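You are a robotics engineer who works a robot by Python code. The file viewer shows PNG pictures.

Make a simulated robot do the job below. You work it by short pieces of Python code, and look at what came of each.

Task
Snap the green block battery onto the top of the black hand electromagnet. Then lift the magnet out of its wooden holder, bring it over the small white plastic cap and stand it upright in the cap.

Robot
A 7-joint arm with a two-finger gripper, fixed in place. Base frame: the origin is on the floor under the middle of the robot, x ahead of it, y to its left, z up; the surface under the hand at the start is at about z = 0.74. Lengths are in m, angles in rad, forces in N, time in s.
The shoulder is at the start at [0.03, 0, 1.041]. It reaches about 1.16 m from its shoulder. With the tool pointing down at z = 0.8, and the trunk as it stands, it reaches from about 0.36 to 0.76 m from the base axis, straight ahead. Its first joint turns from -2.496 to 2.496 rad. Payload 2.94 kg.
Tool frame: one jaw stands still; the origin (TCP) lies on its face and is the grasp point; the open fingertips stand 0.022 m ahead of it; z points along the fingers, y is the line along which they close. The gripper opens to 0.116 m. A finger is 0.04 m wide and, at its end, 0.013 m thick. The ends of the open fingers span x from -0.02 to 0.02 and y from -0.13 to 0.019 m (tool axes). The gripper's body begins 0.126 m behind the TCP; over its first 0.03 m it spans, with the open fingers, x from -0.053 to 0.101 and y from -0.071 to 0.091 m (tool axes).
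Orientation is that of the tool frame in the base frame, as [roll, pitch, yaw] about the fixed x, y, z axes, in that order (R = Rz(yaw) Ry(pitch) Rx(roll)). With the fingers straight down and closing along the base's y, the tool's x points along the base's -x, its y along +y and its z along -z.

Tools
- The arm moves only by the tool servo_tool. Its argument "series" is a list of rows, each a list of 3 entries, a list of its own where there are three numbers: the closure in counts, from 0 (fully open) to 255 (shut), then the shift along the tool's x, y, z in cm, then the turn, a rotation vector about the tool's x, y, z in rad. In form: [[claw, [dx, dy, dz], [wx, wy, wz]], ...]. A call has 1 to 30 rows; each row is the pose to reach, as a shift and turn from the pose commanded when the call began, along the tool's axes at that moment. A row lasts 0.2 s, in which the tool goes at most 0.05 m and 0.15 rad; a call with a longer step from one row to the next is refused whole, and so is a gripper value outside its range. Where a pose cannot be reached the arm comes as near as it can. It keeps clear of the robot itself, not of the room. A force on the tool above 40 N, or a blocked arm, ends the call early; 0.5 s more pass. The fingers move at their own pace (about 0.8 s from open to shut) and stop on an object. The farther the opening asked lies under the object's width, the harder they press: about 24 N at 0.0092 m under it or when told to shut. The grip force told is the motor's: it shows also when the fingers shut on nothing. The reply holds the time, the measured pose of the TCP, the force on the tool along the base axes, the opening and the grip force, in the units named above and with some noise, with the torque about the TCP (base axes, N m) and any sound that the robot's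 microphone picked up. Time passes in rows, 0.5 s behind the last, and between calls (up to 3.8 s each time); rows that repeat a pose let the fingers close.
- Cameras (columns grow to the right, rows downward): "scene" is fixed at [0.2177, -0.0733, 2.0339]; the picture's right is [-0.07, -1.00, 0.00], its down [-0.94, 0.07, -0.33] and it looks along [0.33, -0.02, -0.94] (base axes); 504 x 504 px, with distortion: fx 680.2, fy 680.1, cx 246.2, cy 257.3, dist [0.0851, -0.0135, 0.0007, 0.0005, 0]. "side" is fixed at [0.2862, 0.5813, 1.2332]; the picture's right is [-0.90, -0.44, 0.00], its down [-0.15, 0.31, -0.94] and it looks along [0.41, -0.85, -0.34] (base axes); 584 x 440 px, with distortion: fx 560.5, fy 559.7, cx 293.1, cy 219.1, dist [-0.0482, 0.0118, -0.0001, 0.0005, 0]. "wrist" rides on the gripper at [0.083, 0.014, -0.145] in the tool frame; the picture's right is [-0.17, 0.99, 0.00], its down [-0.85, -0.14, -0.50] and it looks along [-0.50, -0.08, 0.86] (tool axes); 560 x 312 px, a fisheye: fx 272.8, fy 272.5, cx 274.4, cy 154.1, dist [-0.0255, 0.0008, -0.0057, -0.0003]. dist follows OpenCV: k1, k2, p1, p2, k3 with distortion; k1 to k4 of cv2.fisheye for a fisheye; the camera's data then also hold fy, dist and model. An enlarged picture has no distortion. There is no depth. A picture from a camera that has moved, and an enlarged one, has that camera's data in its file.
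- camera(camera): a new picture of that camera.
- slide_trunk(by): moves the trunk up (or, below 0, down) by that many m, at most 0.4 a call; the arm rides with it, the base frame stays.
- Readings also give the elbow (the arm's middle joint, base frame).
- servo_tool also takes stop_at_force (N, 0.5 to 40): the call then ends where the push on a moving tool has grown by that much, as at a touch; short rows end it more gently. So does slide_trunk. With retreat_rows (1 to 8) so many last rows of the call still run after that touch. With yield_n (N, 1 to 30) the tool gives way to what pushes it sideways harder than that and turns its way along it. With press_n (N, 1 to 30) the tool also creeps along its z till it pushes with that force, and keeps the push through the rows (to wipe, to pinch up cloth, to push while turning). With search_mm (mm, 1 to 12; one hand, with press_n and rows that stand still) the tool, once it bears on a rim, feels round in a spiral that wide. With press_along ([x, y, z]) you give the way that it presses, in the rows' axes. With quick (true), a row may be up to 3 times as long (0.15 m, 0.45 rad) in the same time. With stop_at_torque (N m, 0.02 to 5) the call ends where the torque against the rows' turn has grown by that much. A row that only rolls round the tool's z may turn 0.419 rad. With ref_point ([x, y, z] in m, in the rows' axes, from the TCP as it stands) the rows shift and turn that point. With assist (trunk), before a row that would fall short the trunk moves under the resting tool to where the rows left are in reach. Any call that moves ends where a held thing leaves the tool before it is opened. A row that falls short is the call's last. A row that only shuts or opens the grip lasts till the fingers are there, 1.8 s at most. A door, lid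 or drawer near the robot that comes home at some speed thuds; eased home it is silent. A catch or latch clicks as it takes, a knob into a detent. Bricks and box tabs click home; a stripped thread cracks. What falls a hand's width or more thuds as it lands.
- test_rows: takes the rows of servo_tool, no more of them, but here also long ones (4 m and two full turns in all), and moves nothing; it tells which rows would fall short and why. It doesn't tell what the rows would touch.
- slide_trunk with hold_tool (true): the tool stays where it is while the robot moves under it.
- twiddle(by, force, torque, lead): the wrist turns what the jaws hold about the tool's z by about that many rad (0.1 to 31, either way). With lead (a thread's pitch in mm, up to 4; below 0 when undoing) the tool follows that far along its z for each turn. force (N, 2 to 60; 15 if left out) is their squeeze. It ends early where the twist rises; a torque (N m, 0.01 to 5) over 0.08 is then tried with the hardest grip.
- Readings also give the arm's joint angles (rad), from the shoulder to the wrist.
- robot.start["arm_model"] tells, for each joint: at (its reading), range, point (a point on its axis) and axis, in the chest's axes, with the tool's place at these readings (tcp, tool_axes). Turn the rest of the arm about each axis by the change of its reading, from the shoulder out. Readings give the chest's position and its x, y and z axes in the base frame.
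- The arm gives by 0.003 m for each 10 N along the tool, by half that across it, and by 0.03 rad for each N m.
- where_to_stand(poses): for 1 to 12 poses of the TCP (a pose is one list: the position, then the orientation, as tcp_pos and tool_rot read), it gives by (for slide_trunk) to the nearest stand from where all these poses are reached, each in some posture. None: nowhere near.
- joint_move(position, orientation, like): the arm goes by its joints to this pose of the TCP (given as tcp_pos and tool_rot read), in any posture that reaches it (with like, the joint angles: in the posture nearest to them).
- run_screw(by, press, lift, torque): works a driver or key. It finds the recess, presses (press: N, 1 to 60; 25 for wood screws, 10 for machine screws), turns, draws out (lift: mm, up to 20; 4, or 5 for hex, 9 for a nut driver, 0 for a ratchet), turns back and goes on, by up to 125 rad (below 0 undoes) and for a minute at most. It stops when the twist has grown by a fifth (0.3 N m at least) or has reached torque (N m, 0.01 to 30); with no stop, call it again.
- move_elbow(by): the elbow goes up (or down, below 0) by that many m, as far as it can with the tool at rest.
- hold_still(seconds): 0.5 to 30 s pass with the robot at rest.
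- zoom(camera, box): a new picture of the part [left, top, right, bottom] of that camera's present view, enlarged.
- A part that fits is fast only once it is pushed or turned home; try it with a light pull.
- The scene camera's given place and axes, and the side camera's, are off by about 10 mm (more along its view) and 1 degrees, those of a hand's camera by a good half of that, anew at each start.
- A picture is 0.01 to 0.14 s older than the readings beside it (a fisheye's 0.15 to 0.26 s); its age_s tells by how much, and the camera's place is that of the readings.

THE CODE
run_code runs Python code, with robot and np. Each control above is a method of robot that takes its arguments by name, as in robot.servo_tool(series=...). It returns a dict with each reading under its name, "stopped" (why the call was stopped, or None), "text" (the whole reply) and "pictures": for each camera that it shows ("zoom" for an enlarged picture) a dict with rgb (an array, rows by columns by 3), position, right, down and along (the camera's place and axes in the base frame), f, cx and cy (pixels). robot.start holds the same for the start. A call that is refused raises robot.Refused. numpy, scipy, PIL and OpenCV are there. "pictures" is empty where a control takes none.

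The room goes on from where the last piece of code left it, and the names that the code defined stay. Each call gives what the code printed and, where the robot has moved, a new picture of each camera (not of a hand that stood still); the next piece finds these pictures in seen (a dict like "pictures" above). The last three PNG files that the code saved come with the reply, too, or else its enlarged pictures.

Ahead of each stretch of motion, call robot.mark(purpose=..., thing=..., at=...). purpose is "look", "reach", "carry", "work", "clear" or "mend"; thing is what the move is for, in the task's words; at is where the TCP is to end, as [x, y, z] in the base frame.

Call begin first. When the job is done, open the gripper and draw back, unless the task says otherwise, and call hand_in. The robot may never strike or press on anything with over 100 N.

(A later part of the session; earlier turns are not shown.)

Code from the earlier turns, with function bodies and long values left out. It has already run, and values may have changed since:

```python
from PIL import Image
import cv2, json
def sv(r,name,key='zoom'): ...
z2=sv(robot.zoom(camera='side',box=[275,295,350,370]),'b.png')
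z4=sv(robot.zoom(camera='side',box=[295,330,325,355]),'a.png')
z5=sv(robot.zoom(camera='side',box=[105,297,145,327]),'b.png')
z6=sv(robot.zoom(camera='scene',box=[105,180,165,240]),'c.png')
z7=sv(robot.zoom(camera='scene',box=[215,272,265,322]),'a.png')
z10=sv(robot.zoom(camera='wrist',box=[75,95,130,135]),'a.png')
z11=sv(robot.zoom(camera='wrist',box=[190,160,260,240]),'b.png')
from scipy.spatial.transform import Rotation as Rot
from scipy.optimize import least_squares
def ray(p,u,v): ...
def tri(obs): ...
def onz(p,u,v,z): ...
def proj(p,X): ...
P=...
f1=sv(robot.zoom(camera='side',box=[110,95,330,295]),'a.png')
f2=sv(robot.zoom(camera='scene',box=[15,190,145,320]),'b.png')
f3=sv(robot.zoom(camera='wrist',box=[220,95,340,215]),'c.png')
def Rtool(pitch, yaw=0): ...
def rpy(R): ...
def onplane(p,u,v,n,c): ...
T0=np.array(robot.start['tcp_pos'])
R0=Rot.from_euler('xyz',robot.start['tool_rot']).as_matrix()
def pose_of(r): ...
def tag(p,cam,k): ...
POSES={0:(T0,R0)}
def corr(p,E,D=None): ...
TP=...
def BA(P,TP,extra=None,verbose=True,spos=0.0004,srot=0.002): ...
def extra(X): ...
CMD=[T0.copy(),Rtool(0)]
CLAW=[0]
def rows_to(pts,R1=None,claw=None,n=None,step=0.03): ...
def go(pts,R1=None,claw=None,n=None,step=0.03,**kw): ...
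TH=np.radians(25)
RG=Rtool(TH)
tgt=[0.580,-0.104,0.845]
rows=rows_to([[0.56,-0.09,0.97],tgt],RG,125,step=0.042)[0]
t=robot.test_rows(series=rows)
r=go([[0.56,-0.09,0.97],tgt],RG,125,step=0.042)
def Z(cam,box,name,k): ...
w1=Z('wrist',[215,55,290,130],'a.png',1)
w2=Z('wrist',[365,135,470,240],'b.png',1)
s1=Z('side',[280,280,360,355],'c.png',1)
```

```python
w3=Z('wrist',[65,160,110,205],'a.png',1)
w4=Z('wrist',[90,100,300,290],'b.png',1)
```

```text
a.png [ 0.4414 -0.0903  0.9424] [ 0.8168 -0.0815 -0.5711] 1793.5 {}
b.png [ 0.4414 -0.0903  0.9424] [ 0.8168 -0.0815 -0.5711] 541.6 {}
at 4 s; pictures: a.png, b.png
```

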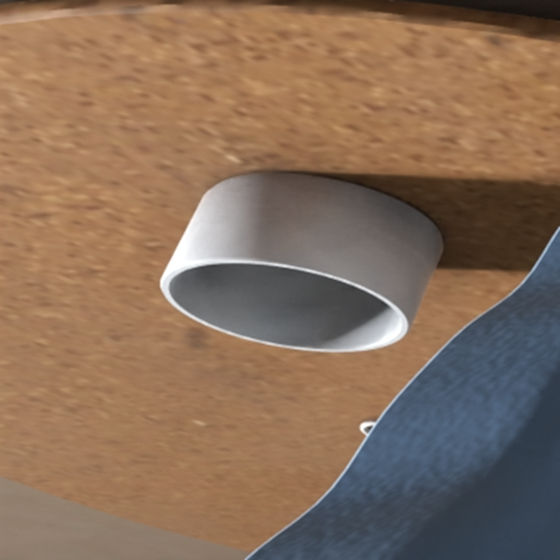

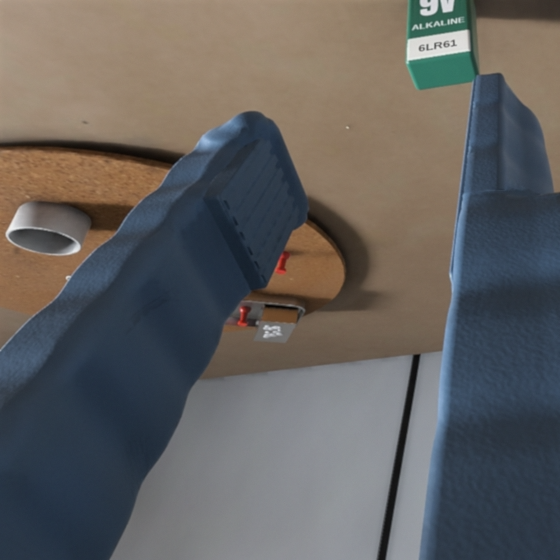

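```python
P['lt+']=[(z2,297,171),(z7,197,267),(z10,265,286),(w1,327,349)]
P['lt-']=[(z2,333,132),(z7,324,260),(z10,179,302),(w1,108,383)]
P['lb+']=[(z2,297,209),(z7,197,285),(z10,290,272),(w1,323,276)]
P['lb-']=[(z2,333,170),(z7,324,278),(z10,207,286),(w1,110,310)]
P['speck']=[(z2,153,108),(z10,259,546),(w4,348,127)]
P['led'].append((w2,285,423))
P['h-+top'].append((w2,333,148));P['h--top'].append((w2,131,174));P['h-+bot'].append((w2,299,84));P['h--bot'].append((w2,105,110))
P['cap'].append((w3,285,305))
P['O']=[(z5,354,305),(z6,185,177),(z11,269,374),(w2,318,401)]
TP['tipA'][2].extend([(s1,312,176),(w1,336,447)])
TP['tipC']=([0.019,0.009,0.022],0.002,[(f1,260,416),(s1,304,183),(f3,247,79),(f2,102,380)])
TP['tipD']=([-0.019,0.009,0.022],0.002,[(f1,191,398),(s1,190,104)])
def extra(X):
    bz=np.mean([X[k][2] for k in ('b++','b+-','b--','b-+')])
    return [(X['h-+bot'][2]-0.74)/0.005,(X['h--bot'][2]-X['h-+bot'][2])/0.0005,(bz-0.048-X['h-+bot'][2])/0.002,(X['speck'][2]-0.0005-X['h-+bot'][2])/0.001]
E,D,X,Q=BA(P,TP,extra)
c=corr(w4,E,D);T,R=POSES[1]
for nm,u,v,x in [('padtop near',217,195,0.016),('padbot near',261,140,0.016),('padtop far',264,286,-0.016),('padbot far',297,222,-0.016),('tip near',270,120,0.018),('tip far',307,210,-0.018),('fixpad top',451,275,0.018)]:
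    print(nm,R.T@(onplane(c,u,v,R[:,0],R[:,0]@T+x)-T))
```

```text
round [0.7878 0.0856 0.8612] [-0. -0.] [0.1 0. ] [ 0.1 -0. ]
hex [0.7879 0.0727 0.8611] [ 0. -0.] [0.2 0.1] [0.3 0.1]
led [0.7752 0.0692 0.8534] [0.2 0.1] [ 0.1 -0.2] [0.2 0.2] [0.1 0. ]
b++ [ 0.6061 -0.1071  0.7882] [ 0.2 -0.4] [0.1 0.1] [0.4 0. ]
b+- [ 0.6065 -0.1324  0.7867] [0.2 0.1] [-0.1 -0.2] [-0.1 -0.1]
b-- [ 0.5909 -0.1325  0.7872] [-0.2  0.3] [-0.1 -0. ] [-0.3 -0. ]
b-+ [ 0.5905 -0.1069  0.7884] [-0.5  0.3] [-0.1  0.2] [-0.5  0.2]
h-+top [0.754  0.1128 0.7706] [-1.1  0. ] [0.4 0.3] [-0.1 -0.3] [0.1 0.6]
h--top [0.754  0.0442 0.7696] [-0.4 -0.2] [-1.3  0.4] [-0.5  0.2] [-1.2 -0.1]
h-+bot [0.7531 0.1135 0.7424] [0.2 0.3] [ 0.3 -0.4] [ 0.2 -0.1] [ 0.1 -0.5]
h--bot [0.7531 0.045  0.7423] [ 0.1 -0.2] [-0.5 -0. ] [-0.3  0.2] [-0.2 -0.3]
h++top [0.8211 0.1132 0.7707] [-0.3 -0.1] [0.1 0.2]
cap [ 0.7047 -0.3889  0.7685] [0.1 0.2] [0.2 0.1] [0.1 0.1]
lt+ [ 0.5898 -0.1076  0.7876] [0.2 0.1] [0.  0.1] [0.1 0.1] [0.  0.1]
lt- [ 0.5903 -0.1315  0.7865] [-0.1  0.1] [ 0.1 -0.4] [-0.5  0. ] [ 0.2 -0.3]
lb+ [ 0.5894 -0.1077  0.7768] [ 0.4 -0.4] [0.1 0.1] [ 1.2 -0.6] [-0.2  0.4]
lb- [ 0.59   -0.1318  0.7755] [ 0.1 -0.4] [-0.  -0.3] [ 0.2 -0.3] [-0.  -0.1]
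speck [ 0.6733 -0.1905  0.7425] [-0.  0.] [-0.1 -0. ] [0.3 0.2]
O [0.7757 0.082  0.8478] [0.2 0.1] [ 0.2 -0.2] [0.2 0.1] [0.2 0.1]
tipA [0.018  0.0002 0.0223] [-0.2  0.1] [-0.1  0.4] [ 0.7 -0.5] [-0.  -0.6] [-0.7  0.1]
tipB [-0.0181  0.0002  0.0225] [ 0.  -0.6]
tipC [0.0184 0.0081 0.0208] [ 0.2 -0.1] [-0.1  0.4] [-0.2  0.3] [-0.5  0.5]
tipD [-0.0168  0.0084  0.0203] [0.1 0.2] [-0.2 -0.1]
cost 35.00665012804773
[[-0.0077 -0.006   0.0169  0.0066  0.0295 -0.0036]
 [-0.0005 -0.      0.0096 -0.0006 -0.0048 -0.0056]
 [ 0.0051  0.0001  0.0126  0.0077  0.0062 -0.0055]]
{0: array([-0.    ,  0.0001,  0.    ,  0.0005,  0.0007, -0.001 ]), 1: array([ 0.    , -0.0001, -0.    , -0.0009, -0.0004,  0.0009])}
padtop near [ 0.016  -0.0611 -0.0245]
padbot near [ 0.016  -0.0615  0.0045]
padtop far [-0.016  -0.0626 -0.0221]
padbot far [-0.016  -0.0633  0.0078]
tip near [ 0.018  -0.0616  0.0138]
tip far [-0.018  -0.0637  0.0174]
fixpad top [ 0.018   0.0012 -0.0665]
at 4 s; pictures: none, as the robot has not moved
```

```python
robot.mark(purpose='reach',thing='green block battery',at=[0.595,-0.1045,0.781])
r=go([[0.592,-0.100,0.815],[0.595,-0.1030,0.781]],RG,160,step=0.018)
POSES[2]=pose_of(r)
w5=Z('wrist',[200,85,300,185],'a.png',2)
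s2=Z('side',[280,290,350,360],'b.png',2)
w6=Z('wrist',[375,175,480,280],'c.png',2)
```

```text
time: 5.4
tcp_pos: [0.5929, -0.1044, 0.7842]
tool_rot: [-3.137, 0.437, -3.14]
ft_force: [-0.2, -0.2, -1.0]
ft_torque: [0.02, 0.03, -0.02]
width: 0.0437
grasp_force: 0.0
joint angles: [0.166, 0.326, 0.136, 0.503, -0.086, -0.089, -0.34]
elbow: [0.4155, -0.1197, 1.2817]
joints allow a turn about the tool's z of: [4.887, -4.363]
trunk travel left (down, up): [-0.22, 0.27]
chest position: [0.0013, -0.0004, 1.1256]
chest axes: [[1.0, -0.0001, -0.0019], [0.0001, 1.0, 0.0006], [0.0019, -0.0006, 1.0]]
a.png [ 0.4571 -0.0904  0.8793] [ 0.8144 -0.0829 -0.5744] 1457.5 {}
b.png [0.2862 0.5813 1.2332] [ 0.4096 -0.8451 -0.3435] 3514.7 {}
c.png [ 0.4571 -0.0904  0.8793] [ 0.8144 -0.0829 -0.5744] 802.9 {}
at 5 s; pictures: scene, wrist, side, a.png, b.png, c.png
```

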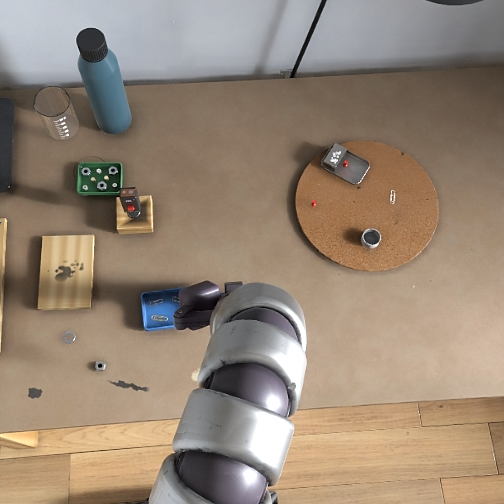

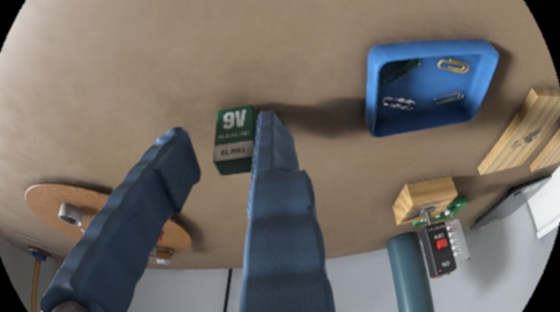

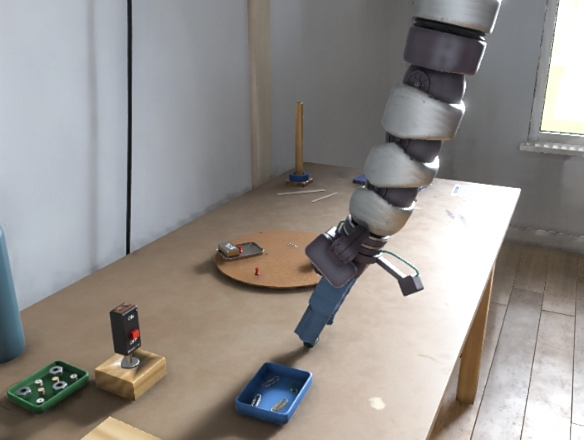

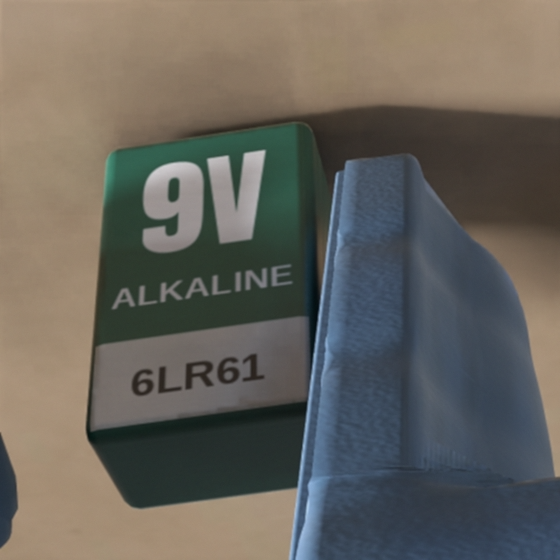

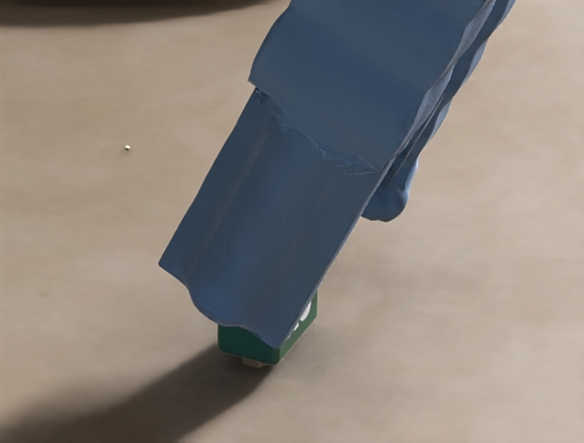

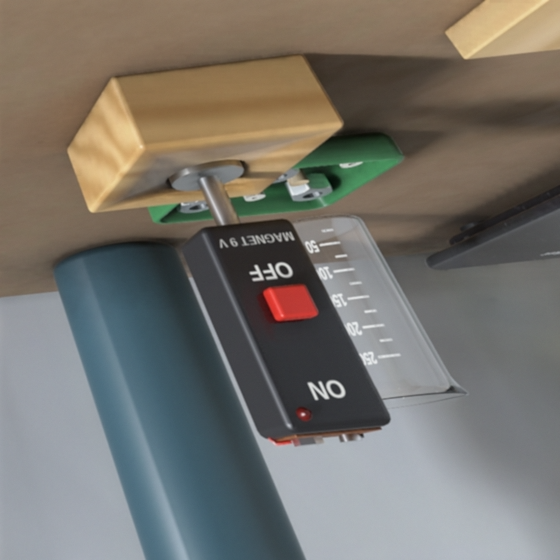

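```python
p0=robot.start['pictures']['wrist']
def Cm(p):
    C=np.stack([p['right'],p['down'],p['along']],1);U,_,Vt=np.linalg.svd(C);return U@Vt
pw=r['pictures'].get('wrist');print(r['pictures'].keys())
CT=R0.T@Cm(p0);PT=R0.T@(p0['position']-T0);print(CT,PT)
def tool_from(p):
    R=Cm(p)@CT.T;return p['position']-R@PT,R
for k,p in ((1,w1),(2,w5)):
    POSES[k]=tool_from(p);print(POSES[k][0],rpy(POSES[k][1]))
P['lt+'].append((w5,308,401));P['lt-'].append((w5,90,431));P['lb+'].append((w5,308,317));P['lb-'].append((w5,95,345))
P['led'].append((w6,304,413));P['O'].append((w6,336,390))
P['h-+top'].append((w6,344,125));P['h--top'].append((w6,143,148));P['h-+bot'].append((w6,302,55));P['h--bot'].append((w6,115,77))
TP['tipC'][2].append((s2,276,349));TP['tipD'][2].append((s2,159,264));TP['tipA'][2].append((s2,286,340))
E,D,X,Q=BA(P,TP,extra)
```

```text
dict_keys([])
[[-0.1646 -0.8521 -0.4968]
 [ 0.9864 -0.1431 -0.0813]
 [-0.0018 -0.5034  0.8641]] [ 0.0841  0.0137 -0.1466]
[ 0.5798 -0.104   0.8454] [np.float64(3.1395542141002357), np.float64(0.438979718507464), np.float64(3.1392032007495114)]
[ 0.5951 -0.1043  0.7818] [np.float64(-3.138705186733825), np.float64(0.4346050425518073), np.float64(-3.1404084589189103)]
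round [0.7898 0.0856 0.861 ] [-0. -0.] [0.1 0. ] [0.1 0. ]
hex [0.7899 0.0727 0.8609] [ 0. -0.] [0.2 0.2] [0.2 0.1]
led [0.7773 0.0691 0.8531] [0.1 0.2] [ 0.1 -0.2] [0.1 0.2] [-0.2 -0.1] [0.4 0.3]
b++ [ 0.6075 -0.108   0.7865] [ 0.2 -0.4] [0.1 0.1] [0.4 0. ]
b+- [ 0.6079 -0.1335  0.7849] [0.2 0.1] [-0.1 -0.2] [-0.1 -0. ]
b-- [ 0.5922 -0.1336  0.7853] [-0.2  0.3] [-0.1 -0.1] [-0.4  0. ]
b-+ [ 0.5918 -0.1078  0.7865] [-0.5  0.4] [-0.1  0.2] [-0.6  0.2]
h-+top [0.7561 0.1132 0.7699] [-1.   0.1] [0.3 0.4] [-0.  -0.4] [0.  0.5] [-0.2  0.5]
h--top [0.7558 0.0446 0.7692] [-0.4 -0.3] [-1.7  0.6] [-0.3  0.1] [-0.6  0.2] [-0.6  0. ]
h-+bot [0.7557 0.1138 0.7413] [0.2 0.4] [ 0.5 -0.5] [ 0.2 -0. ] [-0.5 -0.5] [ 0.9 -0.3]
h--bot [0.7553 0.0452 0.7413] [ 0.1 -0.1] [-0.6  0. ] [-0.2  0. ] [-0.1 -0.3] [-0.5  0.3]
h++top [0.8237 0.1136 0.7703] [-0.2 -0.1] [0.1 0.1]
cap [ 0.7063 -0.3915  0.7669] [ 0.5 -0.1] [0.4 0.3] [0.4 0.1]
lt+ [ 0.5911 -0.1086  0.7856] [0.2 0.2] [0.1 0.1] [0.1 0.1] [-0.3 -0.1] [0.3 0.2]
lt- [ 0.5916 -0.1326  0.7847] [-0.1  0. ] [ 0.1 -0.4] [-0.7  0.1] [ 0.1 -0.3] [ 0.1 -0.1]
lb+ [ 0.5908 -0.1086  0.7747] [ 0.3 -0.2] [-0.   0.1] [ 1.4 -0.7] [-0.3  0.1] [-0.   0.3]
lb- [ 0.5913 -0.1328  0.7736] [ 0.1 -0.4] [-0.1 -0.3] [ 0.2 -0.3] [-0.  -0.2] [-0.   0.1]
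speck [ 0.675  -0.1916  0.741 ] [ 0.  -0.1] [-0.2 -0.1] [0.6 0.3]
O [0.7778 0.082  0.8475] [0.2 0.2] [ 0.2 -0.3] [0.1 0.2] [-0.1  0. ] [0.5 0.1]
tipA [ 0.0177 -0.      0.0224] [-0.  -0.2] [0.3 0.4] [ 0.1 -0.4] [ 0.1 -0.3] [ 0.1 -0.5] [-0.6 -1. ]
tipB [-0.0185  0.0003  0.0224] [ 0.1 -0.5]
tipC [0.0182 0.0084 0.0204] [ 0.1 -0.5] [0.1 0.6] [-0.4  0.3] [-0.7  0.5] [-0.3  0. ]
tipD [-0.017   0.0084  0.02  ] [ 0.4 -0.1] [0.1 0.2] [-0.5 -0.1]
cost 53.861043286065055
[[-0.0038 -0.0029  0.0113  0.0099  0.0271 -0.0028]
 [ 0.0006  0.0004  0.0067 -0.0003 -0.0063 -0.001 ]
 [ 0.0052 -0.0002  0.0119  0.0042  0.0082 -0.0036]]
{0: array([ 0.0001,  0.0003, -0.    , -0.0003,  0.0006, -0.001 ]), 1: array([ 0.0002, -0.0012, -0.0009, -0.0017,  0.0015, -0.0003]), 2: array([-0.0003,  0.0005,  0.0011,  0.0016, -0.0021,  0.0016])}
at 5 s; pictures: none, as the robot has not moved
```

```python
robot.mark(purpose='reach',thing='green block battery',at=[0.596,-0.1065,0.781])
d=list(CMD[1].T@(np.array([0.596,-0.1062,0.7805])-CMD[0])*100)
h=lambda s:[float(a*s) for a in d]
rows=[[172,h(.5),[0,0,0]],[184,h(1),[0,0,0]],[194,h(1),[0,0,0]],[206,h(1),[0,0,0]],[255,h(1),[0,0,0]]]
r=robot.servo_tool(series=rows);print(r['text'])
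CMD[0]=np.array([0.596,-0.1062,0.7805]);CLAW[0]=255
w7=Z('wrist',[185,85,295,195],'a.png',3);POSES3=tool_from(w7)
s3=Z('side',[280,290,350,360],'b.png',3)
```

```text
time: 6.9
tcp_pos: [0.5942, -0.108, 0.7833]
tool_rot: [-3.141, 0.432, -3.14]
ft_force: [1.5, -1.4, 2.4]
mean force: [0.15, 0.0, 1.25]
ft_torque: [-0.03, -0.04, 0.0]
width: 0.0249
grasp_force: 23.6
joint angles: [0.169, 0.328, 0.141, 0.499, -0.098, -0.084, -0.34]
elbow: [0.4141, -0.1246, 1.279]
joints allow a turn about the tool's z of: [4.887, -4.363]
trunk travel left (down, up): [-0.22, 0.27]
chest position: [0.0013, -0.0004, 1.1256]
chest axes: [[1.0, -0.0001, -0.0018], [0.0001, 1.0, 0.0006], [0.0018, -0.0006, 1.0]]
a.png [ 0.4572 -0.0937  0.8808] [ 0.8131 -0.0816 -0.5764] 1308.7 {}
b.png [0.2862 0.5813 1.2332] [ 0.4096 -0.8451 -0.3435] 3514.7 {}
at 7 s; pictures: scene, wrist, side, a.png, b.png
```

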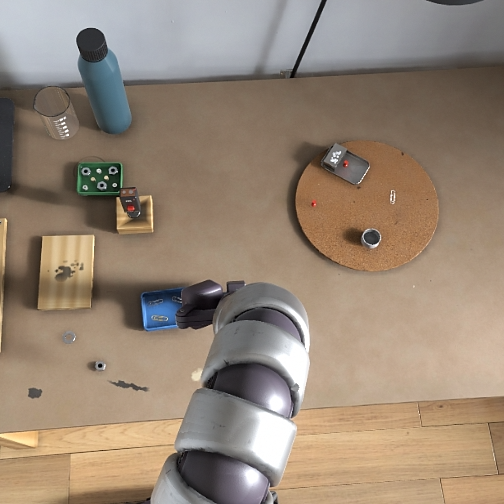

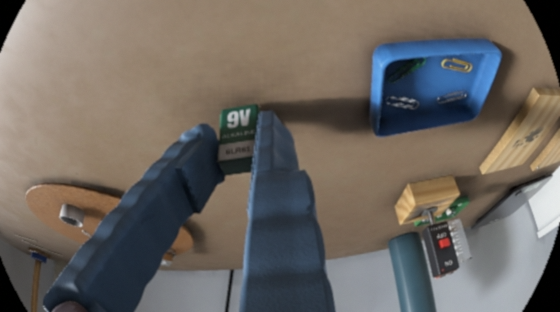

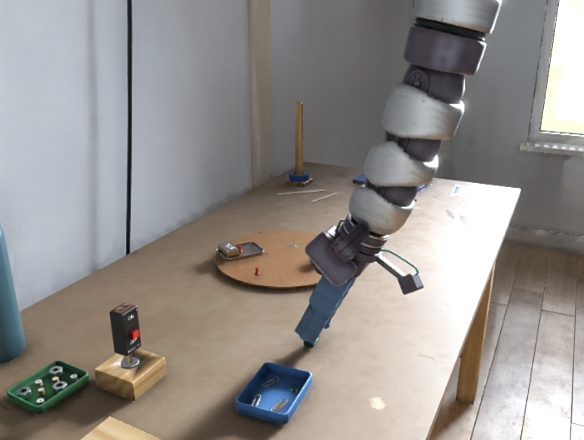

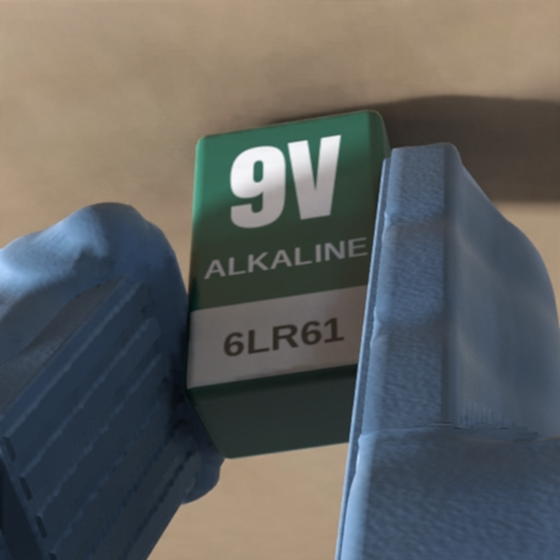

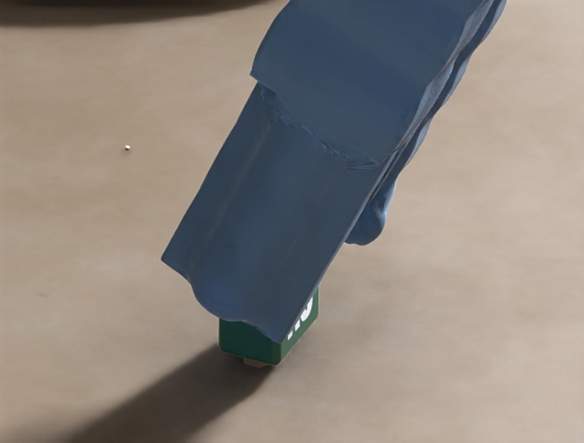

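```python
POSES[3]=POSES3
path=[[0.596,-0.106,0.94],[0.74,0.06,0.975],[0.785,0.0925,0.922]]
rows=rows_to(path,step=0.036)[0]
t=robot.test_rows(series=rows);print(len(rows),t['text'])
if 'every row is in reach' in t['text']:
    robot.mark(purpose='carry',thing='green block battery',at=[0.785,0.0925,0.903])
    r=go(path,step=0.036)
    w8=Z('wrist',[190,40,300,150],'a.png',4);POSES[4]=tool_from(w8);print(POSES[4][0],rpy(POSES[4][1]))
    s4=Z('side',[90,265,160,335],'b.png',4)
    c4=Z('scene',[100,160,165,225],'c.png',4)
```

```text
16 every row is in reach
time: 11.2
tcp_pos: [0.7828, 0.0921, 0.9243]
tool_rot: [-3.141, 0.433, -3.14]
ft_force: [0.0, 0.8, -0.6]
ft_torque: [-0.01, 0.03, -0.01]
width: 0.0249
grasp_force: 22.8
joint angles: [0.049, 0.356, -0.162, 0.257, 0.072, 0.201, 0.218]
elbow: [0.4705, 0.0706, 1.3329]
joints allow a turn about the tool's z of: [2.793, -3.491]
trunk travel left (down, up): [-0.22, 0.27]
chest position: [0.0027, 0.0009, 1.125]
chest axes: [[1.0, 0.0, -0.0024], [0.0, 1.0, -0.0003], [0.0024, 0.0003, 1.0]]
a.png [0.6471 0.1071 1.0225] [ 0.8146 -0.0828 -0.5742] 1243.7 {}
[0.7851 0.0932 0.925 ] [np.float64(-3.139228013006254), np.float64(0.4348493828674269), np.float64(-3.1409387172556364)]
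b.png [0.2862 0.5813 1.2332] [ 0.4096 -0.8451 -0.3435] 3498.4 {}
c.png [ 0.2177 -0.0733  2.0339] [ 0.3325 -0.023  -0.9428] 5285.7 {}
at 11 s; pictures: scene, wrist, side, a.png, b.png, c.png
```

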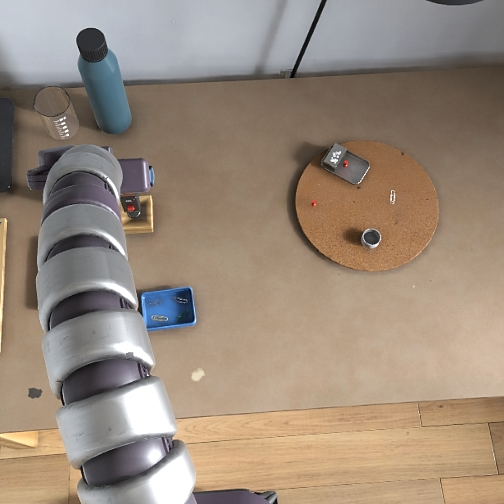

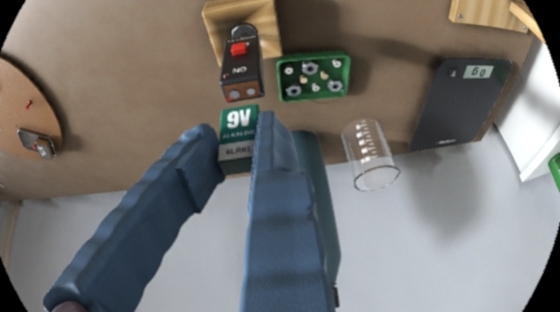

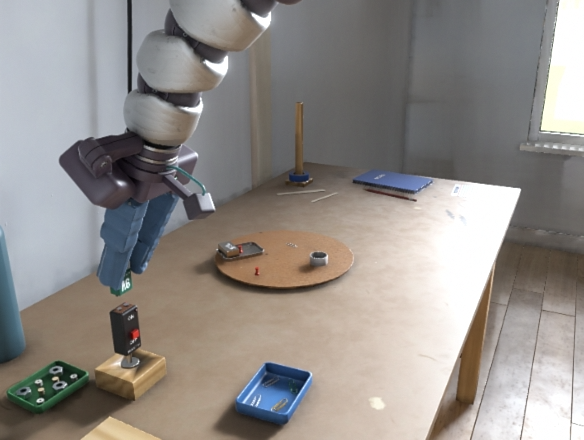

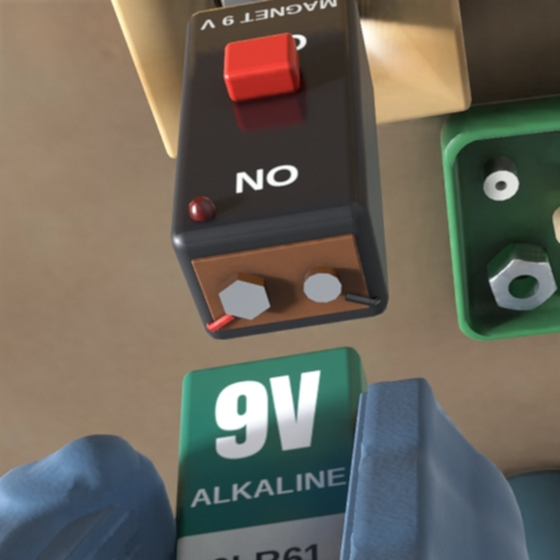

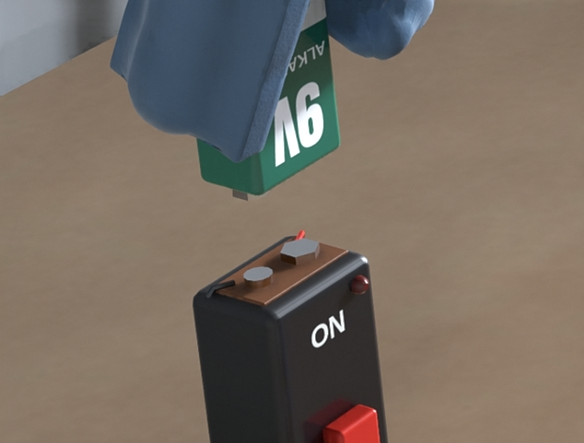

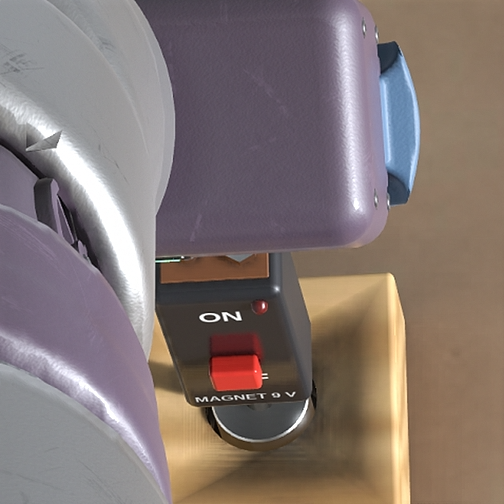

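```python
s5=Z('side',[102,272,146,318],'a.png',4)
w9=Z('wrist',[205,70,275,140],'b.png',4)
s6=Z('side',[108,284,132,302],'c.png',4)
print(tool_from(w9)[0])
```

```text
a.png [0.2862 0.5813 1.2332] [ 0.4096 -0.8451 -0.3435] 5334.7 {}
b.png [0.6471 0.1071 1.0225] [ 0.8146 -0.0828 -0.5742] 2029.0 {}
c.png [0.2862 0.5813 1.2332] [ 0.4096 -0.8451 -0.3435] 8690.1 {}
[0.7851 0.0932 0.925 ]
at 11 s; pictures: a.png, b.png, c.png
```

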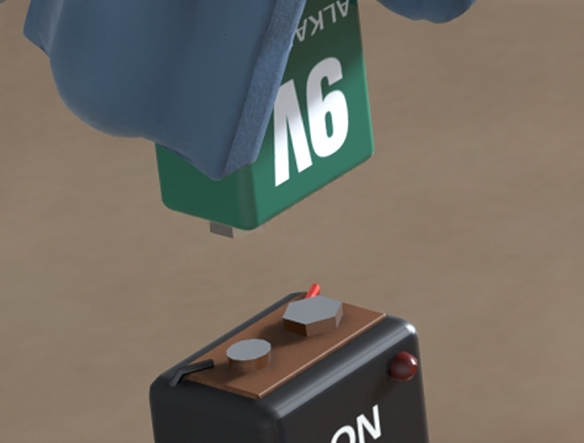

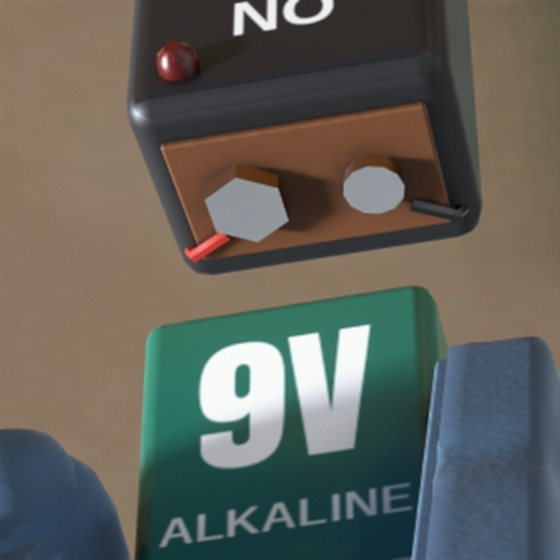

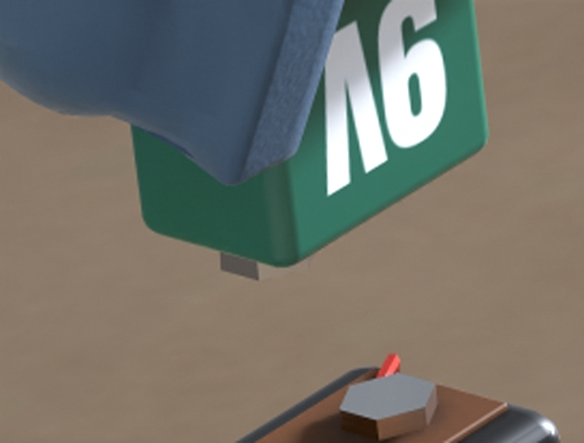

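```python
P['round']+= [(w9,374,190),(s5,249,351)];P['hex']+=[(w9,247,209),(s5,313,310)]
P['led']+=[(w9,178,62),(s5,403,365)];P['O']+=[(w8,282,175)]
P['p--']=[(w9,162,146),(s5,387,314),(z5,421,115),(z6,249,131)]
P['p-+']=[(w9,424,103),(s5,259,396),(z5,230,239),(z6,133,138)]
P['V1']=[(w9,370,325),(s5,276,186),(s6,328,195)]
P['V2']=[(w9,289,338),(s5,313,163),(s6,389,157)]
P['V3']=[(w9,311,456),(s5,296,87)]
P['9']=[(w9,238,381),(s5,334,127),(s6,422,99)]
P['oV1']=[(w1,275,133),(w5,266,150),(z4,358,242)]
P['oV2']=[(w1,215,143),(w5,205,159),(z4,385,213)]
P['oV3']=[(w1,231,217),(w5,217,244)]
P['o9']=[(w1,181,173),(w5,171,191),(z4,404,164)]
TP['tipA'][2].append((w9,436,365));TP['tipC'][2].append((s5,220,180));TP['tipD'][2].append((s5,24,33))
E,D,X,Q=BA(P,TP,extra,spos=0.0007)
```

```text
round [0.7903 0.0858 0.8612] [0.  0.1] [ 0.1 -0. ] [ 0.1 -0. ] [0.1 0. ] [ 0.  -0.2]
hex [0.7902 0.0729 0.8612] [0.1 0.1] [0.1 0.2] [0.2 0.1] [0.  0.1] [ 0.  -0.1]
led [0.7776 0.0694 0.8534] [0.1 0.2] [ 0.  -0.3] [0.2 0.3] [-0.1 -0.1] [0.3 0.2] [-0.  0.] [0.2 0.1]
b++ [ 0.6073 -0.1079  0.7865] [ 0.2 -0.4] [0.1 0.1] [0.4 0. ]
b+- [ 0.6078 -0.1335  0.7849] [0.2 0.2] [-0.1 -0.2] [-0.2 -0. ]
b-- [ 0.592  -0.1336  0.7853] [-0.2  0.3] [-0.1 -0.1] [-0.4  0. ]
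b-+ [ 0.5916 -0.1078  0.7865] [-0.5  0.4] [-0.1  0.2] [-0.6  0.2]
h-+top [0.7565 0.1135 0.77  ] [-1.   0.1] [0.3 0.4] [ 0.  -0.4] [0.1 0.5] [-0.2  0.4]
h--top [0.7562 0.0448 0.7694] [-0.3 -0.3] [-1.7  0.5] [-0.3  0.1] [-0.5  0.1] [-0.7 -0. ]
h-+bot [0.7561 0.1141 0.7414] [0.2 0.4] [ 0.5 -0.6] [ 0.2 -0. ] [-0.5 -0.5] [ 0.9 -0.4]
h--bot [0.7557 0.0454 0.7414] [ 0.1 -0.1] [-0.6  0. ] [-0.2  0. ] [-0.1 -0.4] [-0.5  0.3]
h++top [0.8243 0.1139 0.7705] [-0.2 -0.1] [0.1 0.1]
cap [ 0.7063 -0.3919  0.7669] [0.4 0.1] [0.3 0.2] [0.3 0.2]
lt+ [ 0.591  -0.1085  0.7855] [0.2 0.3] [0.1 0.1] [0.1 0.1] [-0.2 -0. ] [0.2 0.2]
lt- [ 0.5915 -0.1326  0.7847] [-0.1  0.1] [ 0.1 -0.4] [-0.7  0.1] [ 0.1 -0.2] [ 0.1 -0.1]
lb+ [ 0.5906 -0.1085  0.7746] [ 0.3 -0.1] [0.  0.1] [ 1.3 -0.7] [-0.2  0.2] [-0.1  0.3]
lb- [ 0.5912 -0.1327  0.7735] [ 0.1 -0.3] [-0.  -0.3] [ 0.2 -0.3] [-0.  -0.2] [-0.   0.1]
speck [ 0.675  -0.1917  0.7411] [ 0.1 -0.1] [-0.1 -0.1] [0.6 0.4]
O [0.7781 0.0822 0.8478] [0.3 0.2] [ 0.2 -0.3] [0.1 0.2] [-0.1 -0. ] [ 0.4 -0. ] [0.1 0.1]
p-- [0.7826 0.0665 0.8592] [0.  0.1] [-0.1  0. ] [0. 0.] [0.  0.2]
p-+ [0.7827 0.0923 0.859 ] [0.1 0.1] [0.1 0. ] [0. 0.] [0.  0.1]
V1 [0.7803 0.0869 0.8897] [0.1 0.1] [0. 0.] [0.1 0.1]
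V2 [0.78   0.0798 0.8901] [0.  0.1] [ 0.1 -0. ] [0.  0.1]
V3 [0.7804 0.0815 0.9028] [-0.1 -0.4] [-0.4 -0.4]
9 [0.7801 0.0752 0.8936] [-0.1 -0.2] [-0.1 -0.1] [-0.1 -0.1]
oV1 [ 0.5911 -0.1131  0.7477] [0.1 0.1] [-0.2  0.2] [0.1 0.2]
oV2 [ 0.5916 -0.1206  0.7468] [ 0. -0.] [-0.  0.] [-0.  0.]
oV3 [ 0.5914 -0.1188  0.761 ] [-0.1 -0. ] [0.1 0. ]
o9 [ 0.5918 -0.1248  0.7507] [ 0.  -0.3] [-0.  -0.3] [-0.3 -0.5]
tipA [ 0.0179 -0.      0.0223] [-0.1 -0.1] [0.2 0.3] [ 0.  -0.1] [ 0.  -0.3] [ 0.  -0.2] [-0.4 -1.3] [ 0.1 -0.5]
tipB [-0.0183  0.0002  0.0225] [ 0.1 -0.6]
tipC [0.0187 0.0083 0.0204] [ 0.3 -0.4] [0.1 0.8] [-0.6  0.3] [-0.7  0.7] [ 0.  -0.1] [-0.5 -0. ]
tipD [-0.0168  0.0084  0.02  ] [0.4 0.1] [0.  0.4] [-0.3 -0.2] [-0.  -0.2]
cost 56.52272330629117
[[-0.0038 -0.0008  0.0092  0.0114  0.0271 -0.0019]
 [ 0.0008  0.0004  0.0047  0.0002 -0.0062  0.0002]
 [ 0.0053 -0.0009  0.0115  0.0019  0.0077 -0.0029]]
{0: array([ 0.0001,  0.0008,  0.0002, -0.0003,  0.001 , -0.001 ]), 1: array([ 0.0005, -0.0014, -0.001 , -0.0013,  0.0011,  0.0003]), 2: array([-0.0004,  0.0005,  0.0014,  0.0009, -0.0013,  0.0008]), 3: array([-0.,  0., -0., -0.,  0.,  0.]), 4: array([-0.0002, -0.0002, -0.0004,  0.0002, -0.0007,  0.0002])}
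at 11 s; pictures: none, as the robot has not moved
```

```python
from scipy.spatial import ConvexHull
dirs=np.random.default_rng(0).normal(size=(150,3));dirs/=np.linalg.norm(dirs,axis=1)[:,None]
def projN(c,W):
    d=W-c['position'];z=d@c['along'];return np.stack([c['cx']+c['f']*(d@c['right'])/z,c['cy']+c['f']*(d@c['down'])/z],1)
def rbox(o,Rb,a,b,hh,rr):
    pts=[np.array([sx*(a-rr),sy*(b-rr),z])+rr*dirs for sx in(-1,1) for sy in(-1,1) for z in(rr,hh-rr)]
    return o+np.vstack(pts)@Rb.T
sil=[(s5,[(157,160),(161,195),(190,218),(225,228),(290,209),(340,177),(371,130),(364,60),(359,10)]),
     (w9,[(144,380),(140,460),(135,540),(200,318),(300,303),(400,288),(438,318)]),
     (w7,[(193,200),(190,290),(210,430),(260,455),(330,445),(240,130),(340,115)])]
w7c=dict(w7);w7c.update({k:w9[k] for k in('position','right','down','along')});w7c['k']=4;sil[2]=(w7c,sil[2][1])
def fres(x):
    W=rbox(x[:3],Rot.from_rotvec(x[3:6]).as_matrix(),*x[6:10]);out=[]
    for p,pp in sil:
        c=corr(p,E,D);H=ConvexHull(projN(c,W));sc=np.linalg.norm(x[:3]-c['position'])/c['f']*1000
        out+=[np.max(H.equations[:,:2]@q+H.equations[:,2])*sc/0.15 for q in pp]
    out+=list((x[6:10]-[0.0086,0.01315,0.045,0.0015])/[0.0005,0.0005,0.002,0.0005])
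    return np.array(out)
s=least_squares(fres,[0.789,0.0805,0.886,0,0,0,0.0086,0.01315,0.045,0.0015],x_scale=0.001,diff_step=None)
print(s.x,np.degrees(s.x[3:6]),s.fun.round(1))
def overlay(p,polys,name):
    im=p['rgb'].copy();c=corr(p,E,D)
    for W,hull in polys:
        q=projN(c,W)
        if hull:q=q[ConvexHull(q).vertices]
        cv2.polylines(im,[np.round(q*8).astype(np.int32)],True,(255,255,0),1,cv2.LINE_AA,3)
    Image.fromarray(im).save(name)
def circ(o,rad,Rb=np.eye(3)):
    a=np.linspace(0,2*np.pi,48);return np.array(o)+np.stack([rad*np.cos(a),rad*np.sin(a),0*a],1)@Rb.T
xb=s.x;Rb=Rot.from_rotvec(xb[3:6]).as_matrix()
pol=[(rbox(xb[:3],Rb,*xb[6:10]),True),(circ(xb[:3]+Rb@[0,0.00635,-0.003],0.0043,Rb),False)]
overlay(s5,pol,'a.png');overlay(w9,pol,'b.png')
```

```text
[ 0.7895  0.0789  0.8839 -0.0306 -0.032  -0.0181  0.0084  0.0131  0.0442
  0.0019] [-1.7543 -1.8346 -1.0346] [-0.7 -0.1  0.9 -0.2 -0.3 -0.8 -0.9 -0.1  0.4 -0.6  0.2  1.7  1.2  0.4
 -0.4  0.1  0.5  0.4 -1.9  0.1  0.8  0.2 -1.1 -0.4 -0.2 -0.4  0.8]
at 11 s; pictures: a.png, b.png
```

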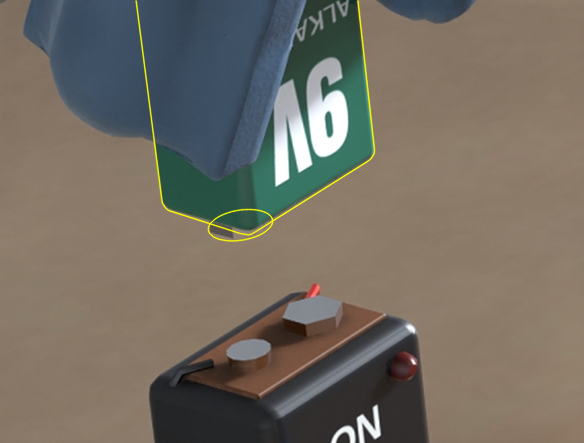

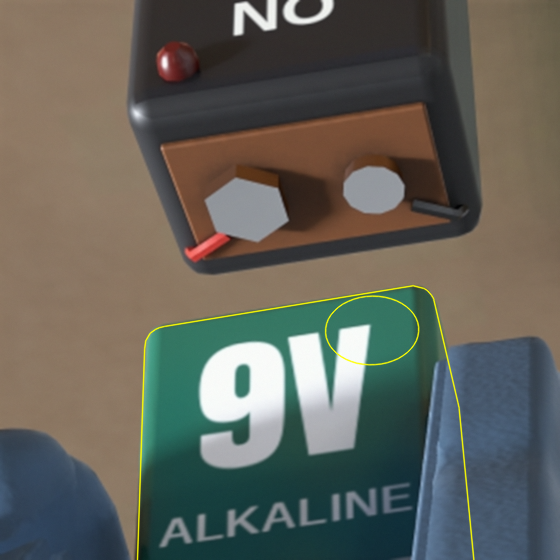

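```python
from scipy.ndimage import map_coordinates,gaussian_filter
def edge_pts(p,a,b,n=12,half=6,mode='green'):
    im=p['rgb'].astype(float)
    a=np.array(a,float);b=np.array(b,float);t=(b-a)/np.linalg.norm(b-a);nn=np.array([-t[1],t[0]])
    ch=[gaussian_filter(im[...,i],1.0) for i in range(3)]
    ss=np.arange(-half,half+.01,.1);out=[]
    for f in np.linspace(0,1,n):
        q=a+f*(b-a);g=0
        for c_ in ch:
            pr=np.mean([map_coordinates(c_,[(q+k*t)[1]+ss*nn[1],(q+k*t)[0]+ss*nn[0]],order=3) for k in(-2,0,2)],0)
            g=g+np.gradient(pr)**2
        out.append(q+ss[np.argmax(g)]*nn)
    return out
sil=[(s5,edge_pts(s5,(156,150),(161,195),5)+edge_pts(s5,(175,212),(205,222),4)+edge_pts(s5,(270,222),(360,165),7)+edge_pts(s5,(372,140),(359,10),9)),
     (w9,edge_pts(w9,(145,350),(135,545),10)+edge_pts(w9,(170,323),(400,288),10)),
     (w7c,edge_pts(w7c,(195,160),(190,270),6)+edge_pts(w7c,(195,405),(217,447),4)+edge_pts(w7c,(245,457),(340,443),8)+edge_pts(w7c,(215,134),(360,112),8))]
s=least_squares(fres,[0.789,0.0805,0.886,0,0,0,0.0086,0.01315,0.045,0.0015],x_scale=0.001,loss='soft_l1')
print(s.x,np.degrees(s.x[3:6]),s.fun.round(1))
J=s.jac;print(np.sqrt(np.diag(np.linalg.inv(J.T@J))))
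```

```text
[ 0.7895  0.079   0.8837 -0.0103 -0.0132  0.0053  0.009   0.013   0.0441
  0.0028] [-0.5877 -0.7567  0.3041] [-0.   0.1  0.  -0.1  0.   0.  -0.1  0.  -0.  -2.  -1.9 -1.7 -1.7 -1.5
 -1.3 -1.1 -0.9 -1.  -1.  -1.2 -1.  -0.7  0.3  0.3  0.2  0.6  0.4  0.2
  0.2  0.3  0.2 -0.1 -0.  -0.  -0.1  1.1  0.9  0.8  0.7  0.5  0.4  0.3
  0.2 -0.1 -0.1  1.   1.1 -1.4 -0.2  0.3  0.5 -3.2 -0.   0.3  0.5 -0.4
 -0.3 -0.2 -0.   0.1  0.2  0.4  0.4  0.7  0.2 -0.3  0.8  0.6  0.4  0.2
  3.9  0.7 -0.2 -0.5  2.5]
[0.0003 0.0003 0.0003 0.007  0.0145 0.01   0.0003 0.0003 0.0007 0.0009]
at 11 s; pictures: none, as the robot has not moved
```

```python
robot.mark(purpose='carry',thing='green block battery',at=[0.7857,0.0928,0.905])
r=go([CMD[0]+[0.0007,0.0003,-0.0165]],n=5,stop_at_force=4)
s7=Z('side',[102,282,146,328],'a.png',5)
w10=Z('wrist',[205,65,275,135],'b.png',5);POSES[5]=tool_from(w10);print(POSES[5][0])
```

```text
time: 12.6
tcp_pos: [0.7846, 0.0935, 0.9073]
tool_rot: [-3.141, 0.433, -3.14]
ft_force: [-0.5, -0.1, -0.8]
ft_torque: [0.02, 0.01, 0.0]
width: 0.0249
grasp_force: 23.5
joint angles: [0.054, 0.367, -0.166, 0.255, 0.061, 0.192, 0.23]
elbow: [0.4715, 0.0641, 1.3191]
joints allow a turn about the tool's z of: [2.618, -3.491]
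trunk travel left (down, up): [-0.22, 0.27]
chest position: [0.0028, 0.0009, 1.125]
chest axes: [[1.0, 0.0, -0.0025], [0.0, 1.0, -0.0004], [0.0025, 0.0004, 1.0]]
a.png [0.2862 0.5813 1.2332] [ 0.4096 -0.8451 -0.3435] 5315.8 {}
b.png [0.6477 0.1069 1.0042] [ 0.8138 -0.0829 -0.5752] 2010.9 {}
[0.7856 0.093  0.9066]
at 13 s; pictures: scene, wrist, side, a.png, b.png
```

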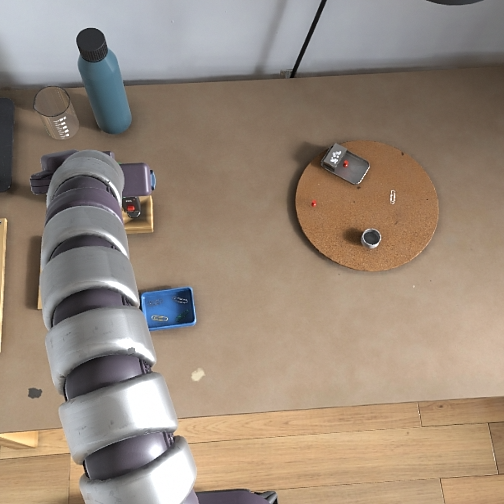

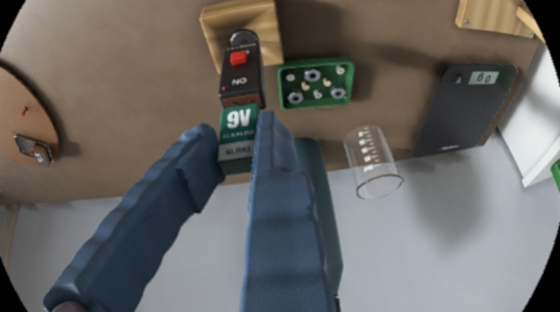

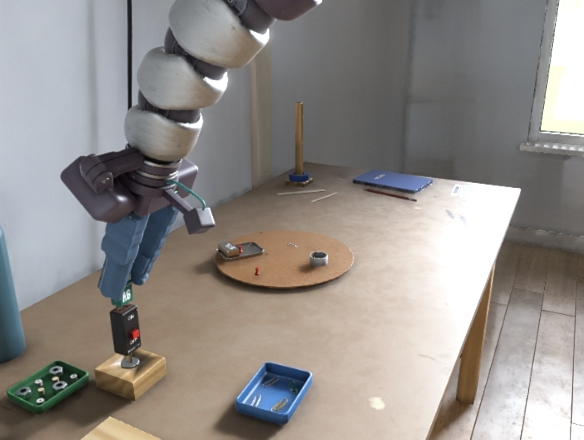

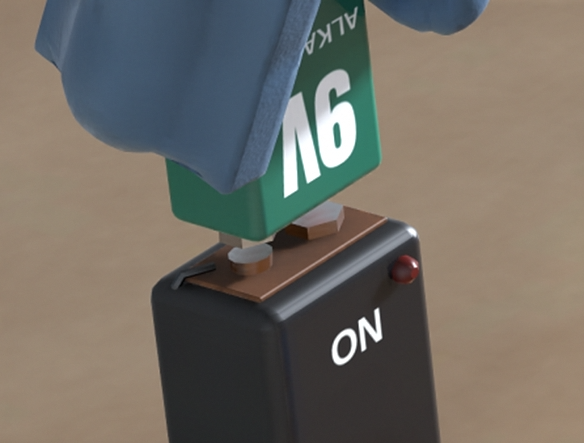

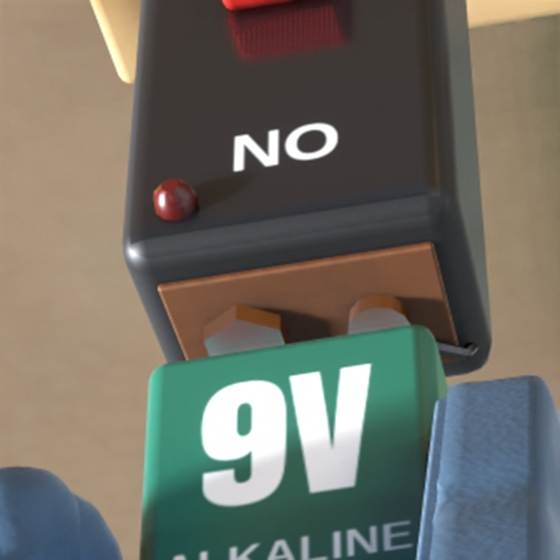

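```python
P['p--']+=[(w10,158,285)];P['p-+']+=[(w10,431,242)];P['led']+=[(w10,175,200)];P['O']+=[(w10,311,141)]
P['V1b']=[(w10,371,365),(s7,285,198)]
P['V2b']=[(w10,291,376),(s7,321,174)]
P['9b']=[(w10,240,419),(s7,341,139)]
E,D,X,Q=BA(P,TP,extra,spos=0.0007,verbose=False)
dd=np.mean([X[k+'b']-X[k] for k in('V1','V2','9')],0)
print(dd,s.x[:3]+dd,(X['round']+X['hex'])/2)
```

```text
[ 0.0022 -0.0008 -0.0174] [0.7917 0.0782 0.8663] [0.7899 0.0797 0.8605]
at 13 s; pictures: none, as the robot has not moved
```

```python
old=np.mean([[0.7803,0.0869,0.8897],[0.78,0.0798,0.8901],[0.7801,0.0752,0.8936]],0)
OFF=s.x[:3]-old
cb=np.mean([X[k+'b'] for k in('V1','V2','9')],0)+OFF
print(cb,cb-(X['round']+X['hex'])/2)
for k in ['V1','V2','9','V1b','V2b','9b','p--','p-+','led']:
    print(k,X[k],[np.round(proj(corr(p,E,D),X[k])-[u,v],1) for p,u,v in P[k]])
print(D)
pol=[(circ(cb+[0,0.00635,-0.003],0.0043),False),(circ(X['round']+[0,0,0.0025],0.0043),False)]
s8=Z('side',[108,296,136,317],'b.png',5)
overlay(s8,pol,'a.png')
```

```text
[0.7914 0.0785 0.8656] [ 0.0016 -0.0012  0.0051]
V1 [0.78   0.0872 0.889 ] [array([0.8, 1.7]), array([0.4, 0.3]), array([0.9, 0.8])]
V2 [0.7797 0.0802 0.8894] [array([0.7, 1.5]), array([0.6, 0. ]), array([0.5, 0.9])]
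9 [0.7798 0.0756 0.8929] [array([-1. , -2.3]), array([-0.9, -0.6]), array([-0.7, -0.7])]
V1b [0.7822 0.0864 0.8716] [array([-1.4, -3.5]), array([-2.1, -1.8])]
V2b [0.7818 0.0794 0.872 ] [array([-1. , -2.3]), array([-1.5, -1.2])]
9b [0.7822 0.0747 0.8754] [array([-1.9, -5.3]), array([-3.2, -2.6])]
p-- [0.7821 0.0669 0.8585] [array([ 0.4, -0.1]), array([0.2, 0.7]), array([1.4, 1.4]), array([-0.2,  1.2]), array([0. , 5.2])]
p-+ [0.7823 0.0925 0.8582] [array([0. , 0.6]), array([1.4, 0.9]), array([1.4, 1.2]), array([0.6, 0.4]), array([2.7, 4. ])]
led [0.7772 0.0697 0.8527] [array([1.6, 2.2]), array([-0.1, -1.3]), array([0.9, 1. ]), array([-0.2, -0.2]), array([0.8, 0.6]), array([-0. , -0.1]), array([1.6, 1.4]), array([-0.7,  2.2])]
{0: array([-0.0001,  0.0006,  0.0001, -0.0007,  0.0013, -0.001 ]), 1: array([ 0.0004, -0.0012, -0.0011, -0.001 ,  0.0012,  0.0003]), 2: array([-0.0005,  0.0007,  0.0014,  0.001 , -0.0014,  0.001 ]), 3: array([ 0.,  0., -0.,  0., -0.,  0.]), 4: array([-0.0008,  0.0001, -0.001 ,  0.0004, -0.0003,  0.0001]), 5: array([ 0.001 , -0.0005,  0.0006, -0.0001, -0.0008,  0.0001])}
b.png [0.2862 0.5813 1.2332] [ 0.4096 -0.8451 -0.3435] 8690.1 {}
at 13 s; pictures: b.png, a.png
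```

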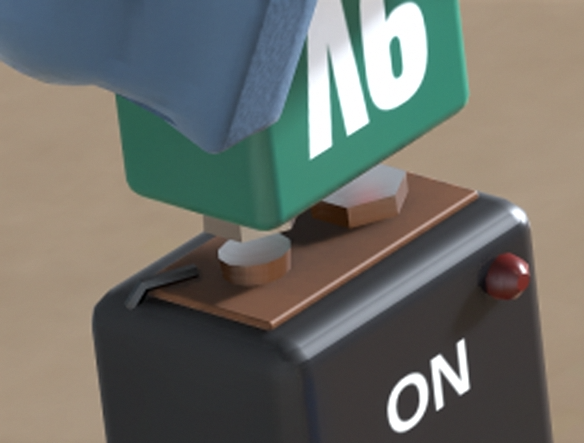

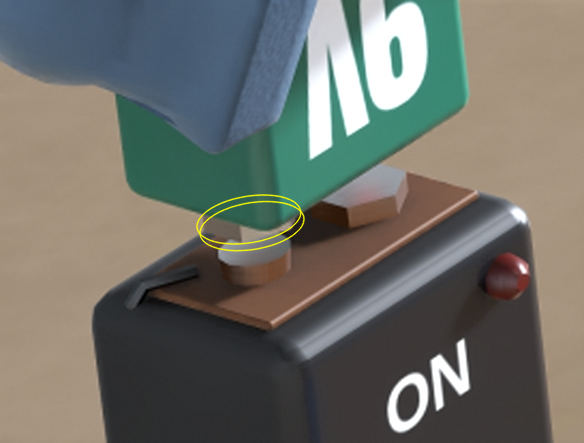

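```python
def moved(c,t,w,T):
    Qm=Rot.from_rotvec(w).as_matrix();c=dict(c)
    c['position']=T+t+Qm@(c['position']-T)
    for k in('right','down','along'):c[k]=Qm@c[k]
    return c
cw4=corr(w9,E,D);cw5=dict(cw4,f=w10['f'],cx=w10['cx'],cy=w10['cy']);cs5=corr(s5,E,D);cs7=corr(s7,E,D);T4=POSES[4][0]
def rr(x):
    o=[];c=moved(cw5,x[:3],x[3:],T4);Qm=Rot.from_rotvec(x[3:]).as_matrix()
    for k,a,b in [('p--',(162,146),(158,285)),('p-+',(424,103),(431,242)),('led',(178,62),(175,200))]:
        o+=list((proj(c,X[k])-b)-(proj(cw4,X[k])-a))
    for k,a,b in [('V1',(276,186),(285,198)),('V2',(313,163),(321,174)),('9',(334,127),(341,139))]:
        o+=list((proj(cs7,T4+x[:3]+Qm@(X[k]-T4))-b)-(proj(cs5,X[k])-a))
    return np.r_[o,x[3:]/0.003]
q=least_squares(rr,np.zeros(6),x_scale=0.001);print(q.x,q.fun.round(1),np.sqrt(np.diag(np.linalg.inv(q.jac.T@q.jac))))
print(s.x[:3]+q.x[:3]-np.array([0.79025,0.07935,0.8612]))
```

```text
[ 0.0022 -0.001  -0.0173  0.0012 -0.0096  0.0017] [-0.   4.4  4.1  2.9 -0.3  1.  -4.2 -3.1 -3.8 -2.5 -2.9 -3.4  0.4 -3.2
  0.6] [0.0002 0.0002 0.0001 0.0027 0.0028 0.0027]
[ 0.0014 -0.0013  0.0053]
at 13 s; pictures: none, as the robot has not moved
```

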